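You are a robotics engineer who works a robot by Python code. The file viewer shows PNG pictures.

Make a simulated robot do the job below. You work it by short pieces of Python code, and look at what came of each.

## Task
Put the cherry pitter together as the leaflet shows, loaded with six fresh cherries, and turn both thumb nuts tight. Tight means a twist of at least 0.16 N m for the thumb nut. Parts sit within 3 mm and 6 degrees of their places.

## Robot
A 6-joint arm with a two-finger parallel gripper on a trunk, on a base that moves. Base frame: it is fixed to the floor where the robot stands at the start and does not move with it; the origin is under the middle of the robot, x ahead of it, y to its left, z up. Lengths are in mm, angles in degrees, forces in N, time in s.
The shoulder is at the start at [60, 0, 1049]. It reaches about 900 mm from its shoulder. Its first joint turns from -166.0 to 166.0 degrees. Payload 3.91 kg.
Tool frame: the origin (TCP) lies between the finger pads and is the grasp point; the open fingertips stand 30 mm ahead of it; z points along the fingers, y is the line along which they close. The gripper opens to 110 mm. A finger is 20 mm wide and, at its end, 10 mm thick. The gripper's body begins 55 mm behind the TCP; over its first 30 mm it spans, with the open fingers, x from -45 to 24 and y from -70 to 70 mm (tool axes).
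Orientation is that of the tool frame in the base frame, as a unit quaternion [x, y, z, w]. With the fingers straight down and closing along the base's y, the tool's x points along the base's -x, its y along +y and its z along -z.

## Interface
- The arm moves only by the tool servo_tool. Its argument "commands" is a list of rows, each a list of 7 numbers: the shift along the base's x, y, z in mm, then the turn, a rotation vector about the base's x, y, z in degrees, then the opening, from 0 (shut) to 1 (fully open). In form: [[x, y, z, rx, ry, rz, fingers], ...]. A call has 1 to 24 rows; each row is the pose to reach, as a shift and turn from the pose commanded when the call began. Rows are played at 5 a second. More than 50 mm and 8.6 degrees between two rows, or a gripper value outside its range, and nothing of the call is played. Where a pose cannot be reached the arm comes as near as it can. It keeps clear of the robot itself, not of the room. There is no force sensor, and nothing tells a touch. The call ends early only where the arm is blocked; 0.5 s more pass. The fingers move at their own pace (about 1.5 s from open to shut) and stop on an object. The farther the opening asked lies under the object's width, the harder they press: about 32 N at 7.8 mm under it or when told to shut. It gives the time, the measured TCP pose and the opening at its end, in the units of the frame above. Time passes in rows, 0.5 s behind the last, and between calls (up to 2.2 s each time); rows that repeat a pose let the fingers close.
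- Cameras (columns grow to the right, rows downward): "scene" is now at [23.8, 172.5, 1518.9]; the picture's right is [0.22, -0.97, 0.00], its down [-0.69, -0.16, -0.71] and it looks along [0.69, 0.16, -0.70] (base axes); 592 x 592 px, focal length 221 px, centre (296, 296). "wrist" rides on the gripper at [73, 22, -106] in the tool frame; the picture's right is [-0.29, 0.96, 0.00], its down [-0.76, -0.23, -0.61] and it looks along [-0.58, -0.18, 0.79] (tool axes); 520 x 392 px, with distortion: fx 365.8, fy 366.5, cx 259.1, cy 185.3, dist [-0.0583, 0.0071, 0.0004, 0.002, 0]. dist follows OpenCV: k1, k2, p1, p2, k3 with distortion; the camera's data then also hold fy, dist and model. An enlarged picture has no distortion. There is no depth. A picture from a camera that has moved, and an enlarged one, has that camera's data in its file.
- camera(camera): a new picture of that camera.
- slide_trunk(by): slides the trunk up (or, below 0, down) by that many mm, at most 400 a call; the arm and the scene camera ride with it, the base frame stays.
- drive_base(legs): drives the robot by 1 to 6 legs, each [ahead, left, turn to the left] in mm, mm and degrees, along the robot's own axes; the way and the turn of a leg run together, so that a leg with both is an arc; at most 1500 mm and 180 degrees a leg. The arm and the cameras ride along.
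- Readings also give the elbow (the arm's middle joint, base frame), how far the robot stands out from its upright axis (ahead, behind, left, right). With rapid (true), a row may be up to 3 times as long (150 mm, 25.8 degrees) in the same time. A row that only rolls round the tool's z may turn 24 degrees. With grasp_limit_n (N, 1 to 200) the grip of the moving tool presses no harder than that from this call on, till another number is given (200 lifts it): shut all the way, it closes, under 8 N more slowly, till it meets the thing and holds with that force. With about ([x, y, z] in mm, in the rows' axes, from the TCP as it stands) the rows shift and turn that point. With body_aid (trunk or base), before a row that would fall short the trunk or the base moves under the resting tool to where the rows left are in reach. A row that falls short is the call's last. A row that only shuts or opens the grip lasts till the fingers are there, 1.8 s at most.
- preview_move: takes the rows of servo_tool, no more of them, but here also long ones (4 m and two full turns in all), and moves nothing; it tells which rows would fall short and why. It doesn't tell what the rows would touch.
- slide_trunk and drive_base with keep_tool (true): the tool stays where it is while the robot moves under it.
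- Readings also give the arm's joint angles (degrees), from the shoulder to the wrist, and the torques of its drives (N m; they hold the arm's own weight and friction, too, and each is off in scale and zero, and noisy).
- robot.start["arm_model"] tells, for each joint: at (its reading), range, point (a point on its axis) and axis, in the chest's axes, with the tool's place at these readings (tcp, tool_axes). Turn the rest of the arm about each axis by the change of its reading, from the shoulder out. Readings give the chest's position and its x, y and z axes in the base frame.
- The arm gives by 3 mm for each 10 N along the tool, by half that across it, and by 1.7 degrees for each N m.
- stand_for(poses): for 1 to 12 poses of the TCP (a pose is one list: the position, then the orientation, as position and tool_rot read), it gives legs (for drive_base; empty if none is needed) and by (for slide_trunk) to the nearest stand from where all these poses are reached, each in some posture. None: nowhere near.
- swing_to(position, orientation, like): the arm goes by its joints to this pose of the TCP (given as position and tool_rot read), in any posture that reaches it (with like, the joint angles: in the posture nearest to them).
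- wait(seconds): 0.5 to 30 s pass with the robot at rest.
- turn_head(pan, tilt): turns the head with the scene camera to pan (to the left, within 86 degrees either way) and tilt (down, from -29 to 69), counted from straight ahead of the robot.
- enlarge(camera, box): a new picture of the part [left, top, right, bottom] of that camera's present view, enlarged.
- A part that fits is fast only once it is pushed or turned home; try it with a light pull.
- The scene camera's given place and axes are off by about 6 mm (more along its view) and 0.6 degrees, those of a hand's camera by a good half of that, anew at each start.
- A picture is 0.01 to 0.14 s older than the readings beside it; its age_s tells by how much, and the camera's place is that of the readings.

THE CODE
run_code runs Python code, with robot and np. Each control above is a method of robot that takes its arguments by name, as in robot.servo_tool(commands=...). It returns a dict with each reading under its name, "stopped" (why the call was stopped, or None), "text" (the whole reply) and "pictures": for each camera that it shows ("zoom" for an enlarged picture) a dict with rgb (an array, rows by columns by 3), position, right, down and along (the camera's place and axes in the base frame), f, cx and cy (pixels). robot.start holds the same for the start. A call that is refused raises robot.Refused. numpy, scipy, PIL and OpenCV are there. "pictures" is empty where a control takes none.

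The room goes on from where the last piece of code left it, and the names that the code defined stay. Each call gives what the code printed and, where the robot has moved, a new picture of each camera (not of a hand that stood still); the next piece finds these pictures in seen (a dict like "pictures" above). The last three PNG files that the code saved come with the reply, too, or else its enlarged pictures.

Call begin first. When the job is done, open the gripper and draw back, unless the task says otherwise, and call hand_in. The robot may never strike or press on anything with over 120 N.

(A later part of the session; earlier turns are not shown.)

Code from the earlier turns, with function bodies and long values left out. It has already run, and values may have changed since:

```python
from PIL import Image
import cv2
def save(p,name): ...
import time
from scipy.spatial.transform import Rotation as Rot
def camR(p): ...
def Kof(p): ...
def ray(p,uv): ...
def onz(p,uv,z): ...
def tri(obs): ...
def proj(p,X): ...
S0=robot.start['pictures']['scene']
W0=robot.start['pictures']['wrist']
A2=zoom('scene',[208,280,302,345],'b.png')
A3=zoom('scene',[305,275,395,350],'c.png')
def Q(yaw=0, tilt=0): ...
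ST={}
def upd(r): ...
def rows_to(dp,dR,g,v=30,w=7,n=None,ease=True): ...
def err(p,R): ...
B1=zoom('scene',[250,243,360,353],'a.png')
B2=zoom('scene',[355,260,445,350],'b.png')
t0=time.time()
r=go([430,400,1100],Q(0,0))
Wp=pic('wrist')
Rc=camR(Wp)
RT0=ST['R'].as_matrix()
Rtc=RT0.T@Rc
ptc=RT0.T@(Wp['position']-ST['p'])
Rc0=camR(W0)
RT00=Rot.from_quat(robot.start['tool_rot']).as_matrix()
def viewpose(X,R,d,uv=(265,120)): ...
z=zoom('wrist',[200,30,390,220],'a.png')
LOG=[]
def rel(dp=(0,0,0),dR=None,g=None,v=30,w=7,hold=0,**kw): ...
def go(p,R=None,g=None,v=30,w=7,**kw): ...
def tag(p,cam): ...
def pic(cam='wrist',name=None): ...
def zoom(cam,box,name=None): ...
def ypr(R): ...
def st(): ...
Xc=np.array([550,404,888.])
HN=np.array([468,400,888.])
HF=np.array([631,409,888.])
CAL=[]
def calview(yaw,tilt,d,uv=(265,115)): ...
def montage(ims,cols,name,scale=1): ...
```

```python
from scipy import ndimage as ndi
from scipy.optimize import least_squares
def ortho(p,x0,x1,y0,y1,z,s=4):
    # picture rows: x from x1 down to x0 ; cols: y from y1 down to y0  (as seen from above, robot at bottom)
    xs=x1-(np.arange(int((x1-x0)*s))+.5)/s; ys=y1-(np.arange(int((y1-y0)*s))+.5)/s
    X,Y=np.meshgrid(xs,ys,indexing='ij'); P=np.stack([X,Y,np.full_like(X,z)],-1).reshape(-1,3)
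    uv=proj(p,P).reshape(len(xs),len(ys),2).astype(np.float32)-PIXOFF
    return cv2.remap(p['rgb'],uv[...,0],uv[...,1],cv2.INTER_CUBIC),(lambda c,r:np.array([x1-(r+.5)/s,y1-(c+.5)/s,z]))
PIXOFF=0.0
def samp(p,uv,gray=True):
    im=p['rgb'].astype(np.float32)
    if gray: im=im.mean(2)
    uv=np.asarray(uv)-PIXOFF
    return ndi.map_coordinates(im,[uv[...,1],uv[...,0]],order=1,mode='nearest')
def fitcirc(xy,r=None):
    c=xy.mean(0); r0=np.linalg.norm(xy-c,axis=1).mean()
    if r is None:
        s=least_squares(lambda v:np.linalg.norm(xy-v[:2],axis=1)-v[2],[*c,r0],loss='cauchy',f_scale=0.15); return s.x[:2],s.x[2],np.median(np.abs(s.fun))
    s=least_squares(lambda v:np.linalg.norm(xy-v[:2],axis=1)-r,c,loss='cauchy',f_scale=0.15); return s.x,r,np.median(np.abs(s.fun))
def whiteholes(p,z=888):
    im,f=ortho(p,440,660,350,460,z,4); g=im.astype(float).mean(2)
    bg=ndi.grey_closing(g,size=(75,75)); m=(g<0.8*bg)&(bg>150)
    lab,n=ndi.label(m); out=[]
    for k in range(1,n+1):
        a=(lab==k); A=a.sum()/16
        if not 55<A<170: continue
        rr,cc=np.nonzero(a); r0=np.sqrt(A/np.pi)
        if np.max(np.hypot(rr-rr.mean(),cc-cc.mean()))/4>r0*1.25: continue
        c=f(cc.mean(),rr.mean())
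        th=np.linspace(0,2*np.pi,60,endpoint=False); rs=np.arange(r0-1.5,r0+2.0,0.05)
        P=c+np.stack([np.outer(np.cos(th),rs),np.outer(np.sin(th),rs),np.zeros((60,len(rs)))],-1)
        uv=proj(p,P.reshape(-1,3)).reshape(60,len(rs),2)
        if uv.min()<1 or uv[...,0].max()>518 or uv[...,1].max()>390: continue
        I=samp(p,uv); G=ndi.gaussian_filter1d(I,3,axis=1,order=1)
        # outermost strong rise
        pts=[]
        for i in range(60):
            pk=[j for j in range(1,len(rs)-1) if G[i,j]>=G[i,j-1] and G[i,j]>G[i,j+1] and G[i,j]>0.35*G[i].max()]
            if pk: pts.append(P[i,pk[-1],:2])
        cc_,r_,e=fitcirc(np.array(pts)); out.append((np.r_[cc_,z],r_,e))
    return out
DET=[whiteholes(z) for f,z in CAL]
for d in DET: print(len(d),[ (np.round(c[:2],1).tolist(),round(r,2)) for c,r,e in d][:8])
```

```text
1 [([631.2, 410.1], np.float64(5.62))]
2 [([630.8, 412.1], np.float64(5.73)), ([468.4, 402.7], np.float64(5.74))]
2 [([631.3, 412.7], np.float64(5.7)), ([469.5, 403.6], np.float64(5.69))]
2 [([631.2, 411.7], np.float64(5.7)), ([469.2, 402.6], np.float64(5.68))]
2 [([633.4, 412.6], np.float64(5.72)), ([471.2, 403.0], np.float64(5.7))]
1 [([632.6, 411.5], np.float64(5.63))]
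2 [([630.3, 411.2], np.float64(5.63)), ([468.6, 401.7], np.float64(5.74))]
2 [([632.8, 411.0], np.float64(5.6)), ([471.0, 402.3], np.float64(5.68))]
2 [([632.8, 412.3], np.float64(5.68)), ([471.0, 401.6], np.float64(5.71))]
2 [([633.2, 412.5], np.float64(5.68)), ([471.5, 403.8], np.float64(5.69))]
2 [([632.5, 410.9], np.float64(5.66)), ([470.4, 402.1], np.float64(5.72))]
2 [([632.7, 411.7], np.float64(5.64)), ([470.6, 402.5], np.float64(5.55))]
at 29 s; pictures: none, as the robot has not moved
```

```python
def whiteholes(p,z=888):
    im,f=ortho(p,440,660,350,460,z,4); g=im.astype(float).mean(2)
    bg=ndi.grey_closing(g,size=(85,85)); m=(g<0.75*bg)&(bg>130)
    lab,n=ndi.label(m); out=[]
    for k in range(1,n+1):
        a=(lab==k); A=a.sum()/16
        if not 55<A<260: continue
        rr,cc=np.nonzero(a); r0=np.sqrt(A/np.pi)
        if np.max(np.hypot(rr-rr.mean(),cc-cc.mean()))/4>r0*1.25: continue
        c=f(cc.mean(),rr.mean())
        th=np.linspace(0,2*np.pi,60,endpoint=False); rs=np.arange(r0-1.5,r0+2.0,0.05)
        P=c+np.stack([np.outer(np.cos(th),rs),np.outer(np.sin(th),rs),np.zeros((60,len(rs)))],-1)
        uv=proj(p,P.reshape(-1,3)).reshape(60,len(rs),2)
        if uv.min()<1 or uv[...,0].max()>518 or uv[...,1].max()>390: continue
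        I=samp(p,uv); G=ndi.gaussian_filter1d(I,3,axis=1,order=1)
        pts=[]
        for i in range(60):
            pk=[j for j in range(1,len(rs)-1) if G[i,j]>=G[i,j-1] and G[i,j]>G[i,j+1] and G[i,j]>0.35*G[i].max()]
            if pk: pts.append(P[i,pk[-1],:2])
        cc_,r_,e=fitcirc(np.array(pts)); out.append((np.r_[cc_,z],r_,e))
    return out
DET=[whiteholes(z) for f,z in CAL]
ref=np.array([c for c,r,e in DET[4]]); print(ref,[round(r,2) for c,r,e in DET[4]],[len(d) for d in DET])
OBS=[]
for i,d in enumerate(DET):
    for c,r,e in d:
        k=np.argmin(np.linalg.norm(ref-c,axis=1))
        if np.linalg.norm(ref[k]-c)<6: OBS.append((i,k,proj(CAL[i][1],c)[0]))
off=np.mean([l[2] for l in LOG],0); offR=np.mean([l[3] for l in LOG],0); print(off,np.std([l[2] for l in LOG],0),offR,np.std([l[3] for l in LOG],0))
# nominal mount from all views
Rtc=Rot.from_matrix([z['tR'].as_matrix().T@camR(z) for f,z in CAL]).mean().as_matrix()
D=np.array([z['tR'].inv().apply(z['position']-z['tp']) for f,z in CAL]); ptc=D.mean(0); print(ptc,D.std(0))
D2=np.array([z['cR'].inv().apply(z['position']-z['cp']-off) for f,z in CAL]); print(D2.mean(0),D2.std(0))
print('rot scatter cam vs cmd',np.std([Rot.from_matrix(camR(z)@(z['cR'].as_matrix()@Rtc).T).as_rotvec(degrees=True) for f,z in CAL],0))
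def solve(mode,sp=0.4,sr=0.08):
    N=len(CAL)
    def res(v):
        dm=v[:3];dr=v[3:6];pts=np.c_[v[7:23].reshape(8,2),np.full(8,v[6])];pv=v[23:].reshape(N,6)
        out=[]
        cams=[]
        for i,(f,z) in enumerate(CAL):
            if mode=='cmd': tp=z['cp']+off;tR=z['cR']
            elif mode=='meas': tp=z['tp'];tR=z['tR']
            else: tR=Rot.from_matrix(camR(z)@Rtc.T); tp=z['position']-tR.apply(ptc)
            tp=tp+pv[i,:3]; tR=Rot.from_rotvec(pv[i,3:],degrees=True)*tR
            cams.append((tp+tR.apply(ptc+dm),tR.as_matrix()@Rot.from_rotvec(dr,degrees=True).as_matrix()@Rtc))
        for i,k,uv in OBS:
            z=CAL[i][1];c=(pts[k]-cams[i][0])@cams[i][1]
            out+=list((np.array([z['cx'],z['cy']])+z['f']*c[:2]/c[2]-uv)/0.2)
        return np.r_[out,(pv[:,:3]/sp).ravel(),(pv[:,3:]/sr).ravel(),dm/4,dr/0.4]
    v0=np.r_[np.zeros(6),888,ref[:,:2].ravel(),np.zeros(6*N)]
    s=least_squares(res,v0); v=s.x
    C=np.linalg.inv(s.jac.T@s.jac)
    print(mode,'cost',round(s.cost,1),'dm',v[:3],'dr',v[3:6],'z',round(v[6],2),'sd',np.sqrt(np.diag(C))[:7],'px rms',0.2*np.sqrt(np.mean(s.fun[:2*len(OBS)]**2)),'pv sd',v[23:].reshape(N,6).std(0))
    return v
for m in ('cmd','meas','cam'): v=solve(m); print(v[7:23].reshape(8,2).tolist()[0])
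```

```text
[[633.4  412.58 888.  ]
 [590.99 391.22 888.  ]
 [588.76 428.8  888.  ]
 [553.42 389.   888.  ]
 [551.18 426.56 888.  ]
 [515.84 386.8  888.  ]
 [513.56 424.36 888.  ]
 [471.2  403.   888.  ]] [np.float64(5.72), np.float64(7.88), np.float64(7.86), np.float64(7.87), np.float64(7.85), np.float64(7.87), np.float64(7.86), np.float64(5.71)] [7, 8, 8, 8, 8, 7, 8, 8, 8, 8, 8, 8]
[-1.34 -1.03  1.23] [0.74 0.69 0.58] [-0.04 -0.03  0.22] [0.16 0.19 0.16]
[  72.83   21.97 -105.77] [0.79 1.01 0.57]
[  73.18   22.07 -105.71] [0.85 1.08 0.64]
rot scatter cam vs cmd [0.19 0.18 0.15]
cmd cost 61.5 dm [1.24 1.48 0.99] dr [ 0.13 -0.18 -0.32] z 884.4 sd [0.77 0.54 1.54 0.05 0.06 0.23 0.7 ] px rms 0.06954024290128683 pv sd [0.27 0.43 0.37 0.05 0.09 0.16]
[634.0887030953871, 412.3741298637902]
meas cost 57.0 dm [ 1.4   1.29 -0.31] dr [ 0.12 -0.04 -0.18] z 883.56 sd [0.77 0.54 1.54 0.05 0.06 0.23 0.7 ] px rms 0.06280380651465393 pv sd [0.28 0.42 0.36 0.05 0.05 0.17]
[634.7416182232762, 412.25327571440636]
cam cost 50.1 dm [0.66 2.   1.23] dr [ 0.11 -0.06  0.19] z 884.37 sd [0.76 0.54 1.54 0.05 0.06 0.23 0.69] px rms 0.05709253524868757 pv sd [0.41 0.42 0.32 0.05 0.05 0.15]
[633.097841623512, 411.95118899869954]
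at 29 s; pictures: none, as the robot has not moved
```

```python
OFF=off.copy(); OFFR=Rot.from_rotvec(offR,degrees=True)
Rtc0=Rtc.copy(); ptc0=ptc.copy()
def fused(z):
    R1=OFFR*z['cR'];R2=z['tR'];R3=Rot.from_matrix(camR(z.get('raw',z))@Rtc0.T)
    R=Rot.concatenate([R1,R2,R3]).mean(weights=[2,1,1])
    p=(2*(z['cp']+OFF)+z['tp']+z.get('raw',z)['position']-R3.apply(ptc0))/4
    return p,R
def solve2(sp=0.3,sr=0.08):
    N=len(CAL); F=[fused(z) for f,z in CAL]
    def res(v):
        dm=v[:3];dr=v[3:6];pts=np.c_[v[7:23].reshape(8,2),np.full(8,v[6])];pv=v[23:].reshape(N,6)
        out=[];cams=[]
        for i in range(N):
            tp,tR=F[i]
            tp=tp+pv[i,:3]; tR=Rot.from_rotvec(pv[i,3:],degrees=True)*tR
            cams.append((tp+tR.apply(ptc0+dm),tR.as_matrix()@Rot.from_rotvec(dr,degrees=True).as_matrix()@Rtc0))
        for i,k,uv in OBS:
            z=CAL[i][1];c=(pts[k]-cams[i][0])@cams[i][1]
            out+=list((np.array([z['cx'],z['cy']])+z['f']*c[:2]/c[2]-uv)/0.08)
        return np.r_[out,(pv[:,:3]/sp).ravel(),(pv[:,3:]/sr).ravel(),dm/2.5,dr/0.3]
    v0=np.r_[np.zeros(6),888,ref[:,:2].ravel(),np.zeros(6*N)]
    s=least_squares(res,v0); v=s.x; C=np.linalg.inv(s.jac.T@s.jac)
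    print('cost',round(s.cost,1),'dm',v[:3],'dr',v[3:6],'z',round(v[6],2),'sd',np.sqrt(np.diag(C))[:7],'px rms',0.08*np.sqrt(np.mean(s.fun[:2*len(OBS)]**2)),'pv sd',v[23:].reshape(N,6).std(0))
    return v
v=solve2(); WH=np.c_[v[7:23].reshape(8,2),np.full(8,v[6])]; print(WH, np.linalg.norm(WH[0]-WH[7]))
ptc=ptc0+v[:3]; Rtc=Rot.from_rotvec(v[3:6],degrees=True).as_matrix()@Rtc0
def setcam(p,tp,tR):
    M=tR.as_matrix()@Rtc; p['position']=tp+tR.apply(ptc); p['right'],p['down'],p['along']=M.T; p['fp']=tp; p['fR']=tR; return p
def tag(p,cam):
    p['tp']=ST['p'].copy(); p['tR']=ST['R']; p['cp']=ST['cp'].copy(); p['cR']=ST['cR']; p['cam']=cam; p['j']=ST['j']; p['w']=ST['w']
    p['raw']={k:p[k] for k in('position','right','down','along')}
    if cam=='wrist': setcam(p,*fused(p))
    return p
def gow(p,R=None,**kw): # true-frame target
    return go(np.array(p,float)-OFF,(OFFR.inv()*R) if R is not None else None,**kw)
def here(): return ST['cp']+OFF, OFFR*ST['cR']
def wzoom(X,half,name=None,cam='wrist'):
    if cam=='wrist':
        f=dict(f=365.8,fy=366.5,cx=259.1,cy=185.3,dist=np.array([-0.0583,0.0071,0.0004,0.002,0])); setcam(f,*here())
    else: f=pic('scene')
    c=proj(f,X); 
    if len(c)==1: 
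        c=c[0]; a=(half*520/392 if cam=='wrist' else half); return zoom(cam,[c[0]-a,c[1]-half,c[0]+a,c[1]+half],name)
    lo=c.min(0)-half;hi=c.max(0)+half; return zoom(cam,[lo[0],lo[1],hi[0],hi[1]],name)
print(tri([(A3,(162,167)),(B2,(205,157))]),tri([(A3,(508,195)),(B2,(546,130))]))
print(tri([(A3,(136,349)),(B2,(124,338))]),tri([(A3,(439,376)),(B2,(421,311))]))
```

```text
cost 59.7 dm [1.07 1.53 0.48] dr [ 0.12 -0.09 -0.15] z 884.33 sd [0.51 0.32 1.05 0.03 0.04 0.14 0.53] px rms 0.03201717867117596 pv sd [0.16 0.23 0.21 0.06 0.07 0.17]
[[634.03 412.37 884.33]
 [591.17 390.71 884.33]
 [588.88 428.73 884.33]
 [553.16 388.43 884.33]
 [550.88 426.43 884.33]
 [515.17 386.14 884.33]
 [512.87 424.15 884.33]
 [470.02 402.47 884.33]] 164.304016976745
(array([ 549.14,  181.58, 1025.2 ]), [np.float64(0.11999987346751545), np.float64(0.11999987346779262)]) (array([ 568.25,   16.91, 1023.7 ]), [np.float64(0.10408547035965265), np.float64(0.10408547035957369)])
(array([548.81, 180.98, 885.2 ]), [np.float64(0.2468272774183602), np.float64(0.24682727741842525)]) (array([567.11,  16.68, 885.05]), [np.float64(0.16438686551415216), np.float64(0.16438686551413206)])
at 29 s; pictures: none, as the robot has not moved
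```

```python
from PIL import ImageDraw
def grid(p,x0,x1,y0,y1,z,s=4,step=10):
    im,f=ortho(p,x0,x1,y0,y1,z,s); I=Image.fromarray(im); d=ImageDraw.Draw(I,'RGBA')
    for x in range(int(np.ceil(x0/step))*step,int(x1)+1,step):
        r=(x1-x)*s-.5; d.line([(0,r),(I.width,r)],fill=(0,200,255,110 if x%(step*5)==0 else 45)); d.text((2,r-11),str(x),fill=(255,255,0,255))
    for y in range(int(np.ceil(y0/step))*step,int(y1)+1,step):
        c=(y1-y)*s-.5; d.line([(c,0),(c,I.height)],fill=(0,200,255,110 if y%(step*5)==0 else 45)); d.text((c+2,2),str(y),fill=(255,255,0,255))
    return np.array(I)
def look(X,yaw,tilt,d,uv=(265,115),zmin=1000,g=1.0):
    R=Q(yaw,tilt); p=viewpose(X,R,d,uv); assert p[2]>zmin,p
    r=gow(p,R,hold=1,g=g); st()
# retag the calibration views with the fused pose
for f,z in CAL:
    for p in (f,z):
        p['raw']={k:p[k] for k in('position','right','down','along')}; setcam(p,*fused(p))
V={}
look([540,350,885],0,-20,300)
V['t1']=pic('wrist'); V['t1z']=wzoom([[460,300,885],[460,400,885],[650,300,885],[650,400,885]],0)
look([540,520,885],0,-20,300)
V['t2']=pic('wrist'); V['t2z']=wzoom([[450,460,885],[450,590,885],[620,460,885],[620,590,885]],0)
save(grid(V['t1z'],440,680,270,450,884,4),'a.png'); save(grid(V['t2z'],430,640,430,610,884,4),'b.png')
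```

```text
cmd [ 544.04  362.21 1055.96] [ -0.2  -20.03   0.04] | meas-cmd [-1.14 -1.51  0.54] [-0.04  0.01  0.22] w 109.8 j [-7.3, 32.5, 0.0, 73.6, 2.4, 93.8, 7.0] t 30.7 trunk 101.0
cmd [ 544.04  532.21 1055.96] [ -0.2  -20.03   0.04] | meas-cmd [-1.34 -0.11  2.64] [-0.13  0.01  0.35] w 109.8 j [-25.7, 39.9, 0.0, 61.7, 8.4, 96.5, 25.2] t 32.5 trunk 101.0
at 32 s; pictures: scene, wrist, a.png, b.png
```

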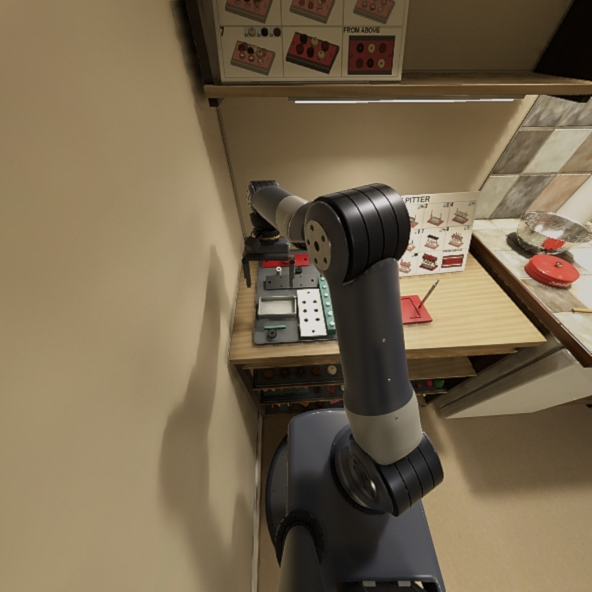

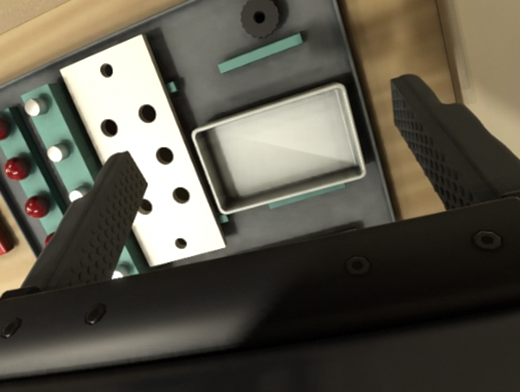

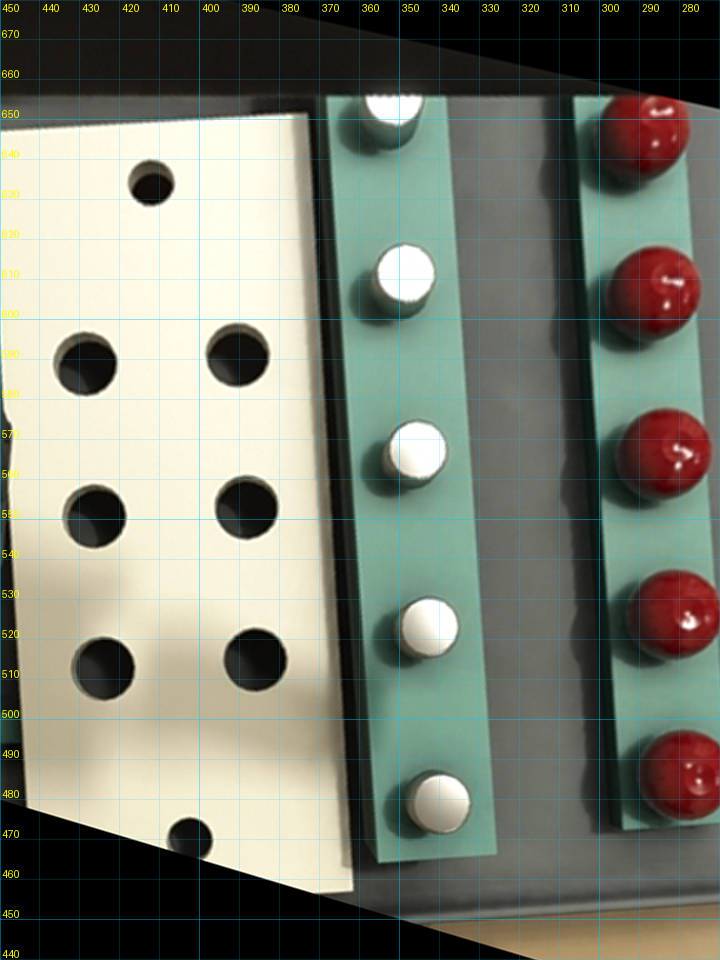

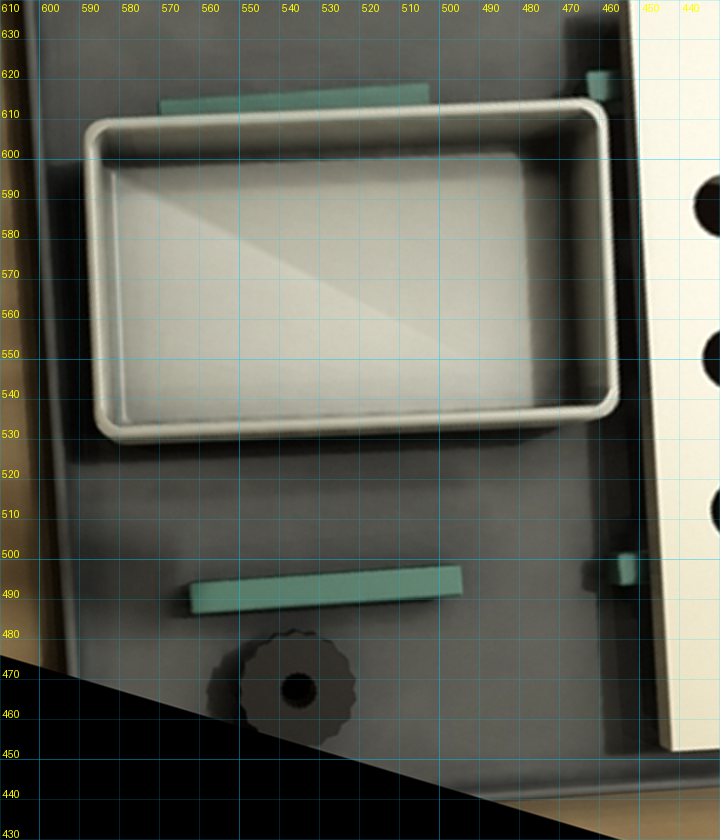

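```python
look([700,490,885],0,-5,270)
V['t3']=pic('wrist'); V['t3z']=wzoom([[650,390,885],[650,590,885],[780,390,885],[780,590,885]],0)
look([790,490,885],0,8,250,uv=(265,130))
V['t4']=pic('wrist'); V['t4z']=wzoom([[730,400,885],[730,600,885],[860,400,885],[860,600,885]],0)
look([800,340,885],0,8,250,uv=(265,130))
V['t5']=pic('wrist'); V['t5z']=wzoom([[720,270,885],[720,400,885],[890,270,920],[890,400,920]],0)
montage([V['t3z'],V['t4z'],V['t5z']],3,'a.png')
```

```text
cmd [ 670.02  498.74 1022.96] [-0.21 -5.03  0.04] | meas-cmd [-1.02 -0.84 -0.16] [-0.14  0.24  0.45] w 109.8 j [-19.5, 50.2, 0.0, 47.8, 1.8, 87.0, 19.2] t 34.0 trunk 101.0
Traceback (most recent call last):
  File "code16", line 4, in <module>
    look([790,490,885],0,8,250,uv=(265,130))
    ~~~~^^^^^^^^^^^^^^^^^^^^^^^^^^^^^^^^^^^^
  File "code15", line 11, in look
    R=Q(yaw,tilt); p=viewpose(X,R,d,uv); assert p[2]>zmin,p
                                                ^^^^^^^^^
AssertionError: [731.56 497.9  991.32]
at 34 s; pictures: scene, wrist, 093_zoom.png
```

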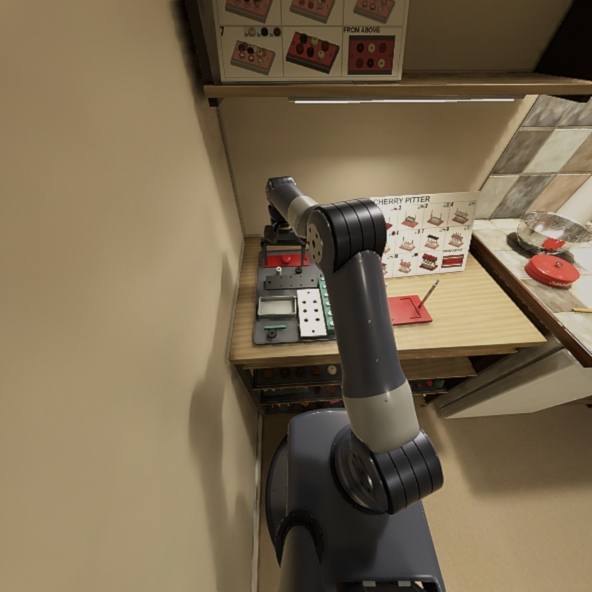

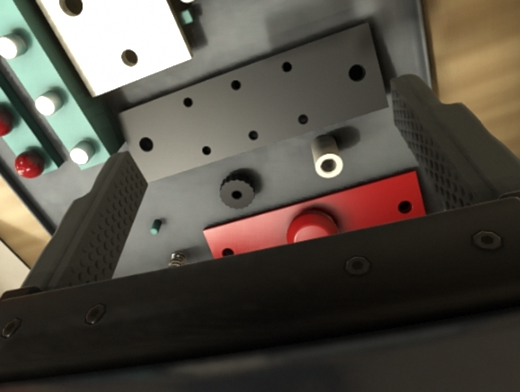

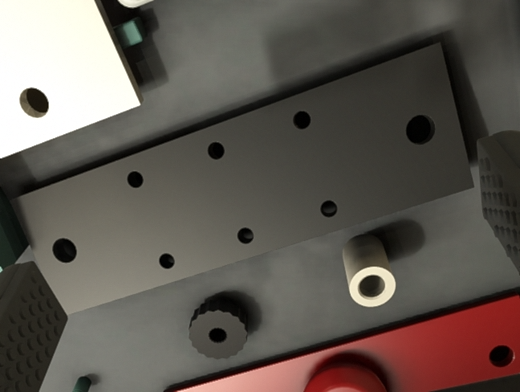

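```python
look([790,490,885],0,0,260,uv=(265,130))
V['t4']=pic('wrist'); V['t4z']=wzoom([[730,400,885],[730,600,885],[860,400,885],[860,600,885]],0)
look([800,340,885],0,0,270,uv=(265,130))
V['t5']=pic('wrist'); V['t5z']=wzoom([[720,270,885],[720,400,885],[890,270,920],[890,400,920]],0)
montage([V['t4z'],V['t5z']],2,'a.png')
```

```text
cmd [ 743.59  500.18 1005.94] [-0.22 -0.03  0.04] | meas-cmd [-0.39 -0.88  1.16] [-0.15  0.31  0.45] w 109.8 j [-18.0, 61.8, 0.0, 28.9, -0.1, 89.5, 17.9] t 35.2 trunk 101.0
cmd [ 748.91  351.44 1014.69] [-0.22 -0.03  0.04] | meas-cmd [-0.81 -2.84 -1.09] [-0.04  0.31  0.45] w 109.8 j [-4.6, 56.1, 0.0, 38.5, 0.0, 85.6, 4.4] t 36.7 trunk 101.0
at 37 s; pictures: scene, wrist, a.png
```

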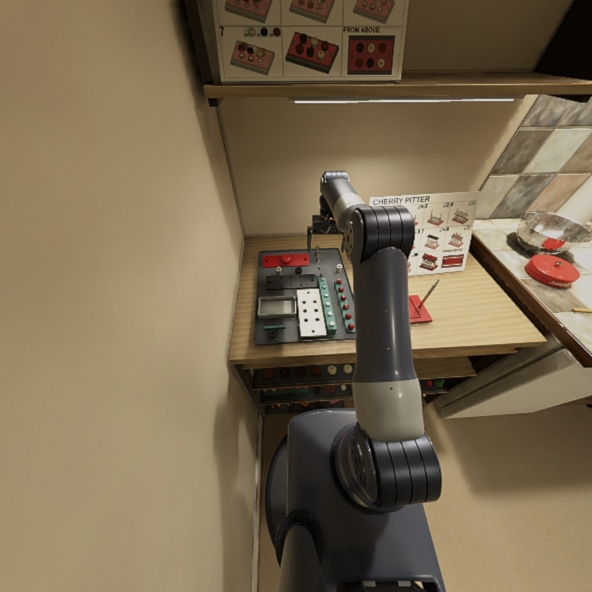

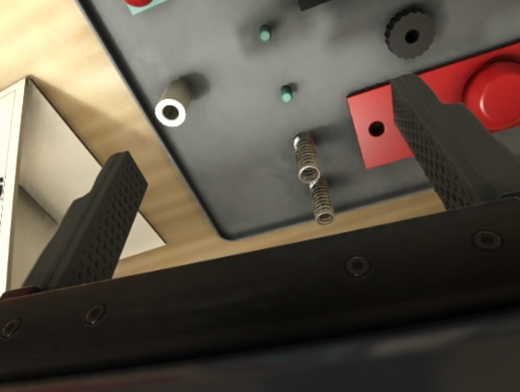

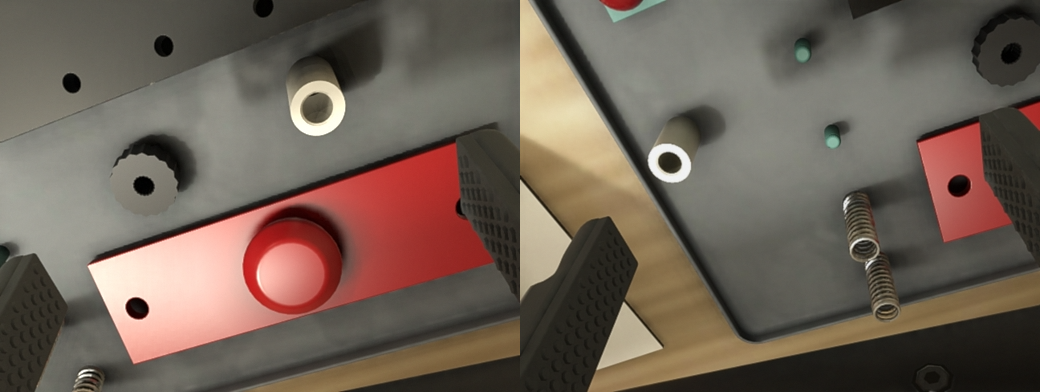

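```python
S1=pic('scene')
for a,b in [((332,291),(366,279)),((437,299),(466,270)),((339,217),(370,197)),((453,222),(477,192))]: print(tri([(S0,a),(S1,b)]))
PL=np.array([549,181,1024.]);PR=np.array([567.5,17,1024.]); PC=(PL+PR)/2
gow([560,350,1110],Q(0,0))
def pview(name,R,p):
    gow(p,R,hold=1); st(); V[name]=pic('wrist')
    V[name+'L']=wzoom([PL],30); V[name+'R']=wzoom([PR],30)
    V[name+'z']=wzoom([[500,0,885],[620,0,885],[490,200,885],[610,210,885]],0)
R=Q(6.4,-10); pview('p1',R,viewpose([558,99,950],R,340,(255,110)))
montage([V['p1'],V['p1z'],V['p1L'],V['p1R']],2,'a.png')
```

```text
(array([709.53, 176.06, 885.03]), [np.float64(1.4300814836033018), np.float64(1.4300814836032578)])
(array([ 753.53, -237.79,  890.3 ]), [np.float64(0.2782869435172646), np.float64(0.278286943517003)])
(array([ 858.79,  193.97, 1138.65]), [np.float64(1.4319430364670453), np.float64(1.4319430364671564)])
(array([ 937.93, -233.98, 1123.72]), [np.float64(2.0562904488514206), np.float64(2.0562904488513016)])
cmd [ 525.48  119.77 1157.85] [  6.19 -10.02   0.04] | meas-cmd [-1.58 -2.87  1.65] [ 0.15 -0.14 -0.1 ] w 109.8 j [22.7, 25.0, 0.0, 65.0, -4.7, 98.7, -29.2] t 40.8 trunk 101.0
at 41 s; pictures: scene, wrist, a.png
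```

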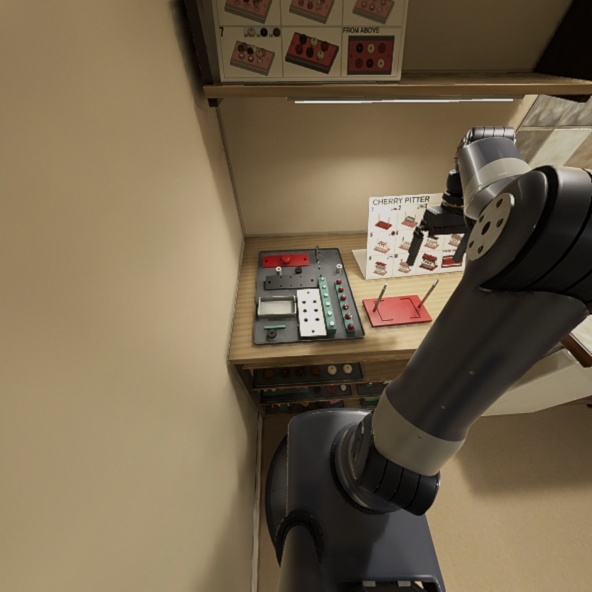

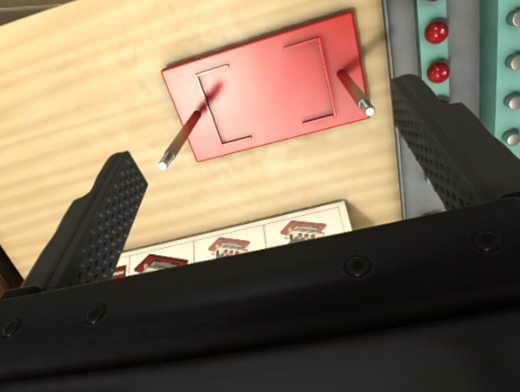

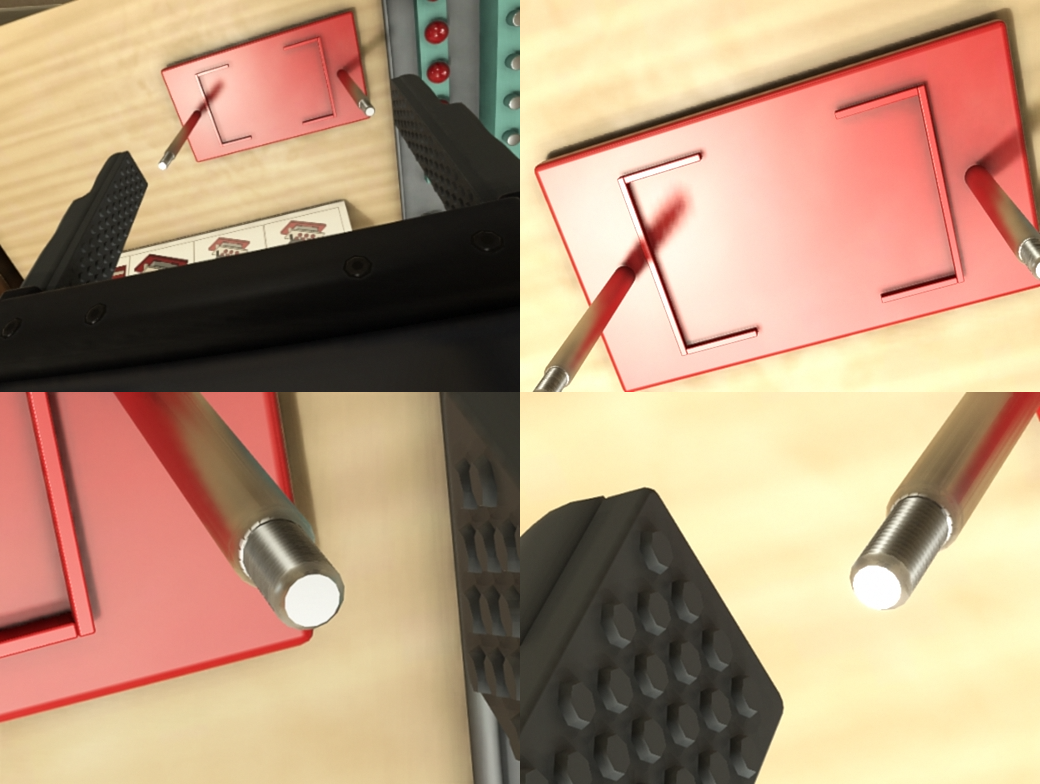

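```python
R=Q(96.4,-15); pview('p2',R,viewpose([558,99,1000],R,290,(255,105)))
R=Q(50,0); pview('p3',R,viewpose([558,99,1000],R,270,(255,105)))
R=Q(6.4,15); pview('p4',R,viewpose([558,99,1000],R,270,(255,105)))
R=Q(-40,0); pview('p5',R,viewpose([558,99,1000],R,270,(255,105)))
R=Q(-83.6,-15); pview('p6',R,viewpose([558,99,1000],R,290,(255,105)))
montage([V['p%d'%i+s] for s in 'LRz' for i in range(2,7)],5,'a.png',0.55)
```

```text
cmd [ 544.05   97.2  1161.73] [ 96.19 -14.96   0.03] | meas-cmd [-0.55 -1.4   0.87] [-0.02  0.15  0.17] w 109.8 j [20.5, 20.2, 0.0, 71.5, -13.5, 81.8, -115.7] t 44.1 trunk 101.0
cmd [ 526.92   81.33 1137.79] [49.78  0.01  0.05] | meas-cmd [-1.02 -0.93  0.11] [0.06 0.02 0.43] w 109.8 j [29.1, 23.4, 0.0, 70.1, 0.1, 86.5, -79.2] t 46.9 trunk 101.0
cmd [ 488.4   104.97 1123.95] [ 6.17 14.98  0.04] | meas-cmd [-0.2  -1.87  1.45] [-0.02 -0.33 -0.05] w 109.8 j [33.6, 10.6, 0.0, 89.7, 10.4, 68.2, -42.7] t 48.8 trunk 101.0
cmd [ 540.64  132.45 1137.79] [-40.22  -0.05   0.01] | meas-cmd [ 0.16 -0.05  1.51] [-0.07  0.23  0.23] w 109.8 j [22.3, 22.1, 0.0, 72.1, -0.1, 86.1, 17.7] t 50.7 trunk 101.0
cmd [ 574.63  102.85 1161.73] [-83.83 -15.04  -0.03] | meas-cmd [ 0.57 -0.85  1.57] [-0.16  0.16  0.39] w 109.8 j [29.1, 33.5, 0.0, 52.8, 12.3, 102.4, 56.2] t 52.5 trunk 101.0
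at 53 s; pictures: scene, wrist, a.png
```

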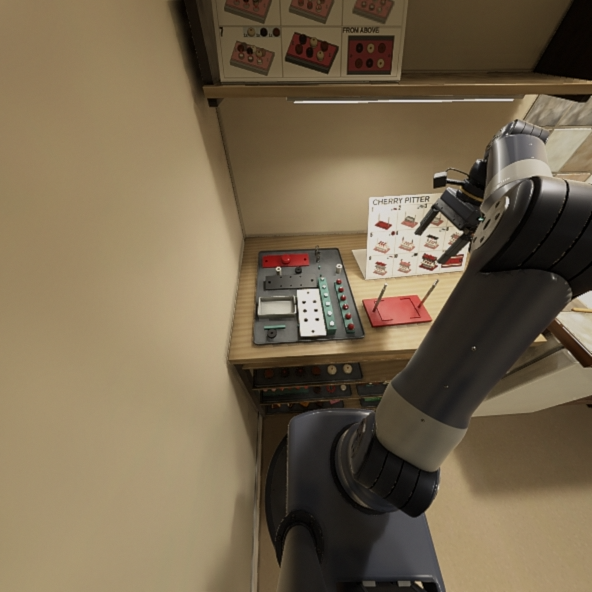

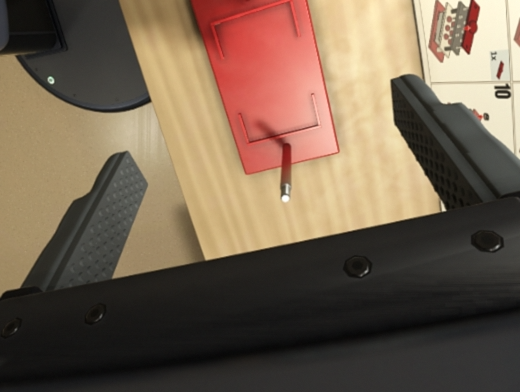

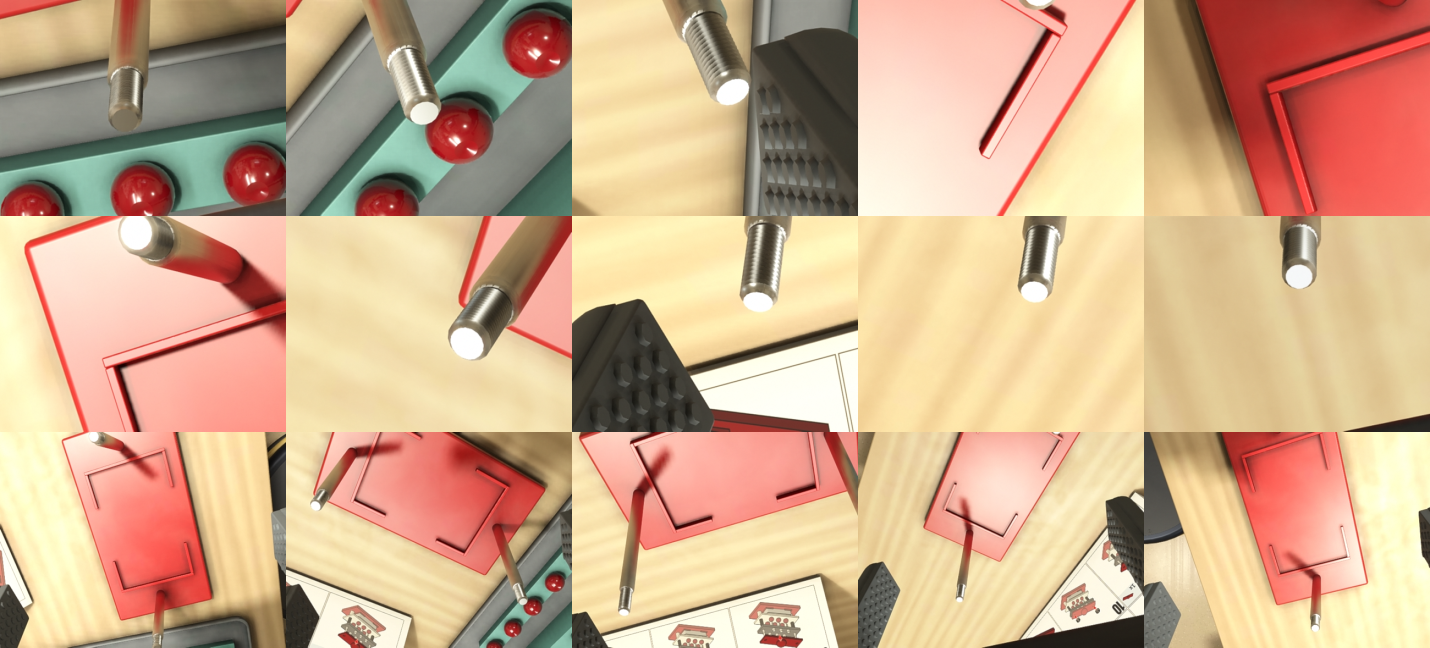

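```python
def whitedisc(p,X,rad=3.0,search=9):
    c=proj(p,X)[0]; s=p['f']/np.linalg.norm(np.array(X)-p['position'])
    b=p['rgb'][...,2].astype(float); m=b>235
    m=ndi.binary_opening(m,iterations=int(max(1,s*rad*0.35)))
    lab,n=ndi.label(m); best=None
    for k in range(1,n+1):
        rr,cc=np.nonzero(lab==k); r=np.sqrt(len(rr)/np.pi)/s; d=np.hypot(cc.mean()-c[0],rr.mean()-c[1])/s
        if 0.6*rad<r<1.4*rad and d<search and rr.min()>0 and (best is None or d<best[2]): best=(np.array([cc.mean(),rr.mean()]),r,d)
    return best
TIP={}
for s,X in (('L',PL),('R',PR)):
    obs=[]
    for i in range(1,7):
        b=whitedisc(V['p%d'%i+s],X)
        if b: obs.append((V['p%d'%i+s],b[0])); 
    if s=='L': obs.append((V['p2L'],(124.5/0.55,117.5/0.55)))
    X,e=tri(obs); TIP[s]=X; print(s,X,np.round(e,2)); print([onz(p,uv,X[2])[:2] for p,uv in obs])
print(np.linalg.norm(TIP['L']-TIP['R']))
zoom('scene',[400,150,510,270],'a.png')
save(grid(V['p1z'],480,640,-20,220,888,4),'b.png')
```

```text
L [ 554.17  187.36 1015.45] [0.16 0.16]
[array([554.08, 187.2 ]), array([554.2 , 187.54])]
R [ 439.63   41.5  1286.2 ] [0.]
[array([439.63,  41.5 ])]
328.18029317925004
at 53 s; pictures: a.png, b.png
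```

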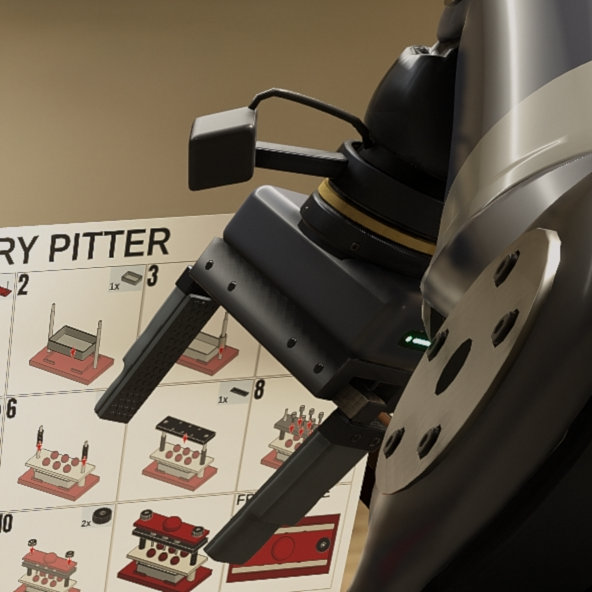

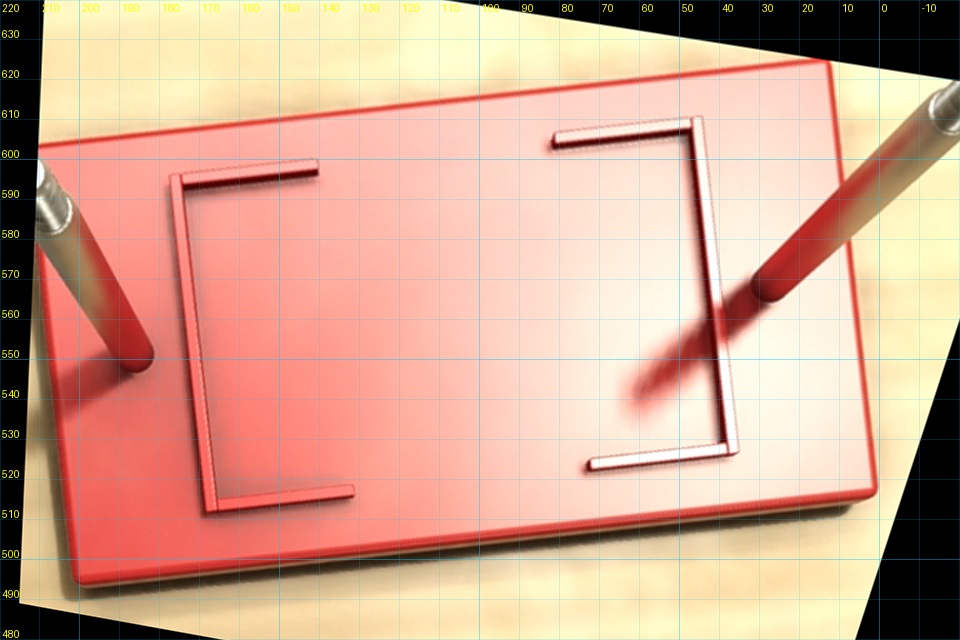

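```python
PL=np.array([554.2,187.4,1015.5]);PR=np.array([572.5,24,1015.5])
TIP={}
for s,X in (('L',PL),('R',PR)):
    obs=[]
    for i in range(1,7):
        b=whitedisc(V['p%d'%i+s],X,rad=2.7)
        if b: obs.append((V['p%d'%i+s],b[0])); print(i,b)
    if s=='L': obs.append((V['p2L'],(124.5/0.55,117.5/0.55)))
    X,e=tri(obs); TIP[s]=X; print(s,X,np.round(e,2)); print([onz(p,uv,X[2])[:2] for p,uv in obs])
print(np.linalg.norm(TIP['L']-TIP['R']))
```

```text
1 (array([308.7 , 220.37]), np.float64(1.957603074668124), np.float64(1.2544947598893716))
4 (array([291.71, 166.9 ]), np.float64(2.857297747607038), np.float64(0.25984631718614887))
L [ 554.7   187.49 1015.27] [0.76 0.38 0.5 ]
[array([555.51, 187.56]), array([554.24, 187.25]), array([554.22, 187.63])]
1 (array([356.46, 195.16]), np.float64(2.9073246006560036), np.float64(0.5311706481250705))
3 (array([328.65, 231.53]), np.float64(3.160120261170941), np.float64(1.682049553193757))
4 (array([337.97, 156.04]), np.float64(2.5690176868107146), np.float64(1.038511645469602))
5 (array([320.17, 137.56]), np.float64(2.5825697397560234), np.float64(0.9332650862399594))
6 (array([281.5, 109.9]), np.float64(2.7189212701379053), np.float64(1.1289226381024136))
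R [ 571.59   23.76 1015.71] [0.84 0.71 0.47 0.41 0.44]
[array([572. ,  24.5]), array([570.96,  23.35]), array([571.87,  23.24]), array([571.89,  23.34]), array([571.4 ,  24.19])]
164.60411402776418
at 53 s; pictures: none, as the robot has not moved
```

```python
PL=np.array([554.3,187.4,1015.5]);PR=np.array([571.6,23.8,1015.5]);PC=(PL+PR)/2; YAW=6.05
gow([540,350,1110],Q(0,0))
BX=[[525,450,895],[525,592,895],[620,450,895],[620,592,895]]
look([572,522,890],90,0,270); V['b1']=pic('wrist'); V['b1z']=wzoom(BX,0)
look([572,522,890],0,15,280); V['b2']=pic('wrist'); V['b2z']=wzoom(BX,0)
def sweep(views,x0,x1,y0,y1,zs,s=3,sig=1.0):
    out=[]
    for z in zs:
        G=[]
        for p in views:
            g=ortho(p,x0,x1,y0,y1,z,s)[0].astype(float).mean(2); g=ndi.gaussian_gradient_magnitude(np.log(g+10),sig); g=ndi.gaussian_filter(g,1); g-=g.mean(); G.append(g/np.linalg.norm(g))
        out.append(np.mean([np.sum(G[i]*G[j]) for i in range(len(G)) for j in range(i)]))
    k=int(np.argmax(out)); return zs[k],round(out[k],2)
zs=np.arange(860,920,0.5)
print('box',sweep([V['t2z'],V['b1z'],V['b2z']],528,618,455,590,zs))
print('fence',sweep([V['p1z'],V['p2z'],V['p6z']],505,615,35,175,zs))
montage([V['b1z'],V['b2z']],2,'a.png')
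```

```text
cmd [ 565.62  479.7  1024.7 ] [89.78  0.04  0.03] | meas-cmd [-0.02 -1.6   1.1 ] [0.04 0.21 0.22] w 109.8 j [-22.3, 31.2, 0.0, 79.0, 0.2, 69.9, -67.7] t 59.2 trunk 101.0
cmd [ 489.8   531.9  1016.36] [-0.23 14.97  0.04] | meas-cmd [-0.7  -1.5   0.94] [ 0.06 -0.09  0.35] w 109.8 j [-37.0, 20.3, 0.0, 97.8, -11.6, 50.3, 43.6] t 62.5 trunk 101.0
box (np.float64(868.0), np.float64(0.54))
fence (np.float64(881.0), np.float64(0.68))
at 62 s; pictures: scene, wrist, a.png
```

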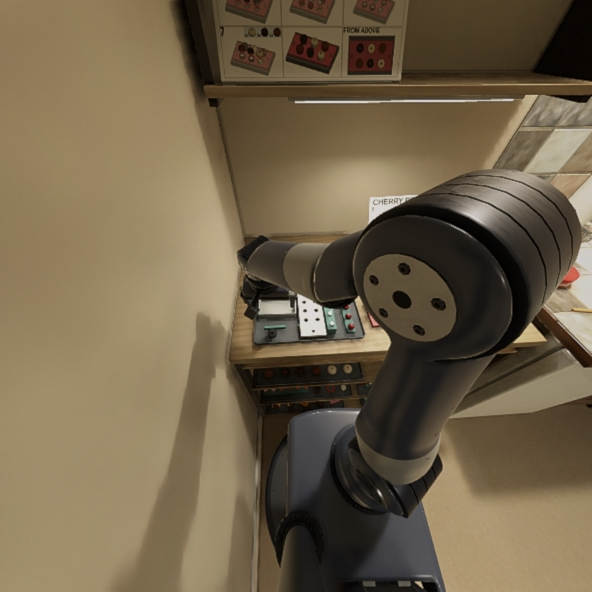

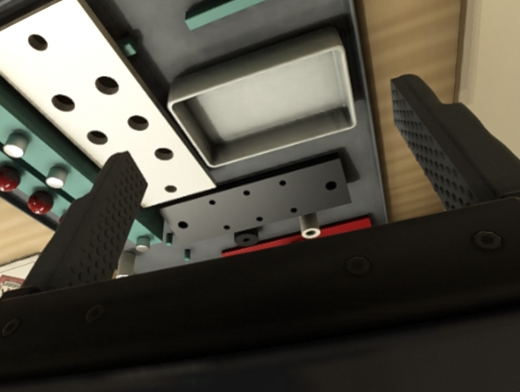

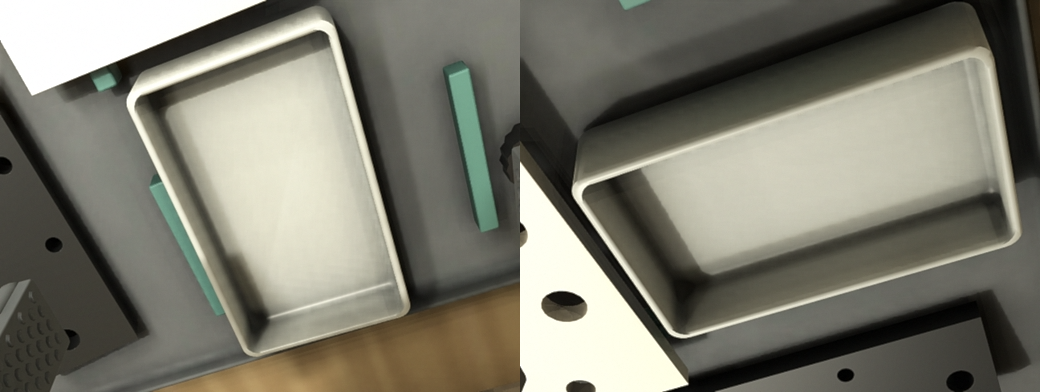

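```python
from scipy.optimize import minimize
def rectpts(cx,cy,yaw,L,W,z,n=25,inset=8):
    # L along local y, W along local x
    a=np.linspace(-L/2+inset,L/2-inset,n); b=np.linspace(-W/2+inset,W/2-inset,n)
    P=np.r_[np.c_[np.full(n,W/2),a],np.c_[np.full(n,-W/2),a],np.c_[b,np.full(n,L/2)],np.c_[b,np.full(n,-L/2)]]
    c,s=np.cos(np.radians(yaw)),np.sin(np.radians(yaw))
    return np.c_[cx+c*P[:,0]-s*P[:,1],cy+s*P[:,0]+c*P[:,1],np.full(len(P),z)]
def overlay(p,pts,name=None,col=(0,255,255),scale=2,rad=1,base=None):
    I=Image.fromarray(p['rgb']).resize((p['rgb'].shape[1]*scale,p['rgb'].shape[0]*scale),Image.BICUBIC) if base is None else Image.fromarray(base); d=ImageDraw.Draw(I)
    for u,v in proj(p,pts): 
        u=(u-PIXOFF+.5)*scale-.5;v=(v-PIXOFF+.5)*scale-.5; d.ellipse([u-rad,v-rad,u+rad,v+rad],fill=col)
    if name: I.save(name)
    return np.array(I)
def circ(c,r,n=36,R=None):
    th=np.linspace(0,2*np.pi,n,endpoint=False); P=np.c_[r*np.cos(th),r*np.sin(th),0*th]
    if R is not None: P=R.apply(P)
    return np.array(c,float)+P
views=[V['t2z'],V['b1z'],V['b2z']]
def ridge(p,sig): 
    g=p['rgb'].astype(float).mean(2); return ndi.gaussian_filter(g,sig)-ndi.gaussian_filter(g,sig*2.5)
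RG=[ridge(p,2.0) for p in views]
def sc(v):
    P=rectpts(*v); t=0
    for p,g in zip(views,RG):
        uv=proj(p,P); t+=ndi.map_coordinates(g,[uv[:,1],uv[:,0]],order=1).mean()
    return -t
best=None
for z in range(890,906,3):
    k=(1160-z)/(1160-884); o=V['t2z']['position']
    c=o[:2]+(np.array([572.3,522.3])-o[:2])*k
    s=minimize(sc,[c[0],c[1],2,127.5*k,77.5*k,z],method='Powell',options=dict(xtol=1e-2))
    if best is None or s.fun<best.fun: best=s
print(best.x,best.fun); BOX=best.x
montage([overlay(p,rectpts(*BOX),scale=1) for p in views],3,'a.png')
save(grid(V['p1z'],500,620,25,190,881,6),'b.png')
```

```text
[572.23 522.38   2.47 125.55  75.5  890.35] -110.36381422130131
at 62 s; pictures: a.png, b.png
```

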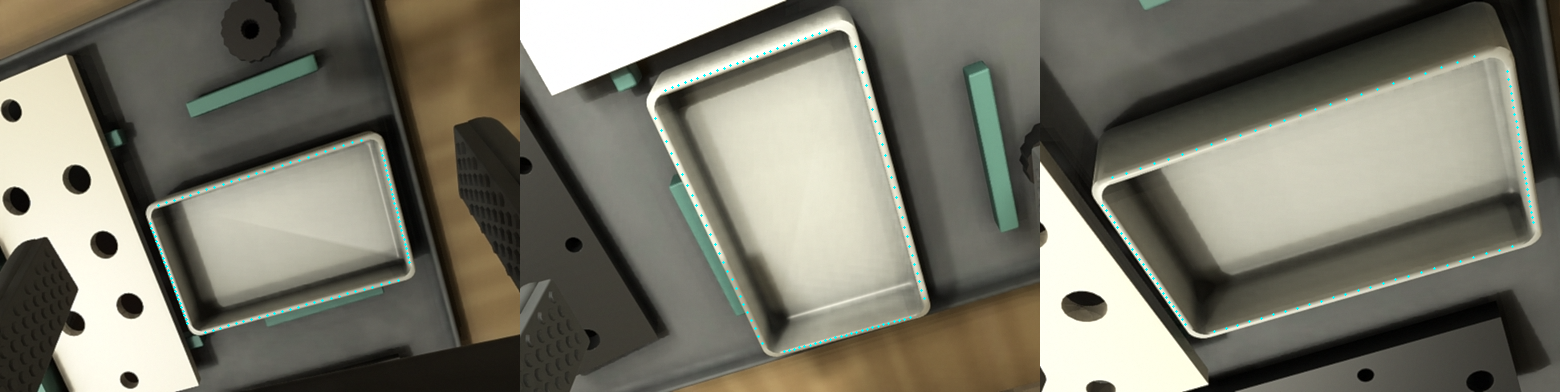

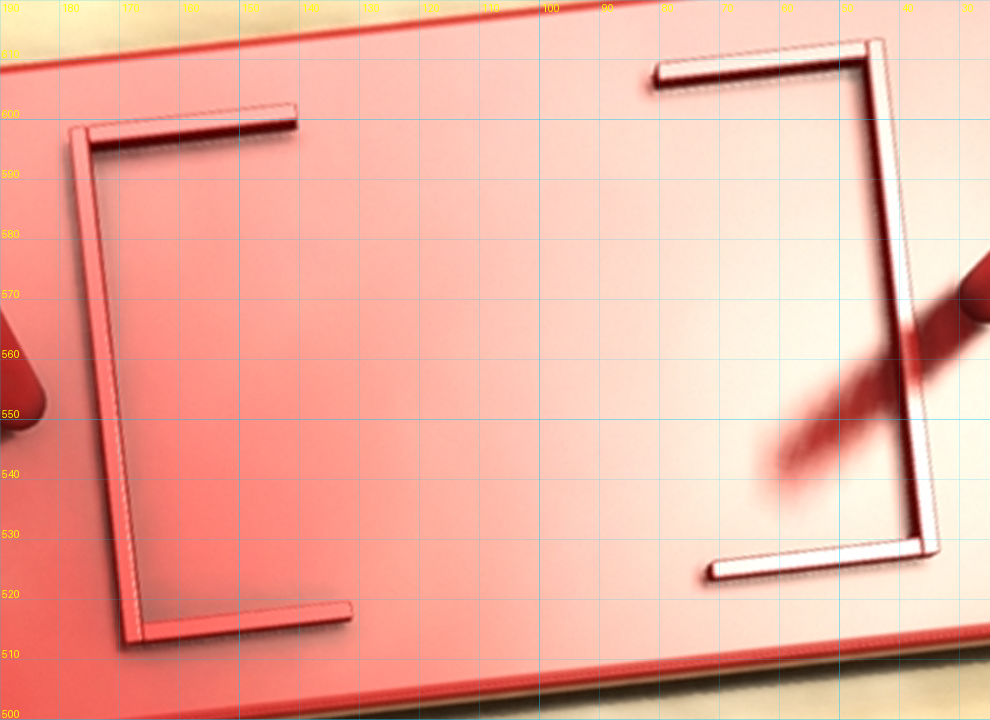

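```python
gow([500,400,1100],Q(-80,0),hold=1); st()
def tpt(t,pose=None):
    p,R=pose if pose else here(); return p+R.apply(np.array(t,float))
G1=wzoom(tpt([30,10,-90]),55,'a.png',cam='scene'); G1['pose']=here()
gow([480,430,1100],Q(-20,-25),hold=1); st()
G2=wzoom(tpt([30,10,-90]),55,'b.png',cam='scene'); G2['pose']=here()
print(G1['position'],G2['position'],B1['position'],S1['position'])
```

```text
cmd [ 501.34  401.03 1098.77] [-80.22  -0.04  -0.02] | meas-cmd [-0.94 -0.13  1.53] [ 0.12 -0.02  0.28] w 109.8 j [-15.1, 14.2, 0.0, 88.7, 0.3, 77.1, 95.0] t 65.5 trunk 101.0
cmd [ 481.34  431.03 1098.77] [-20.21 -25.04   0.03] | meas-cmd [-2.14 -0.43  0.23] [ 0.3  -0.01  0.45] w 109.8 j [-13.0, 24.0, 0.0, 79.6, 13.8, 97.5, 32.1] t 67.8 trunk 101.0
[  93.1  453.3 1511.1] [  93.4  453.3 1511.1] [  92.6  452.8 1511.2] [  94.4  453.3 1511.1]
at 68 s; pictures: scene, wrist, a.png, b.png
```

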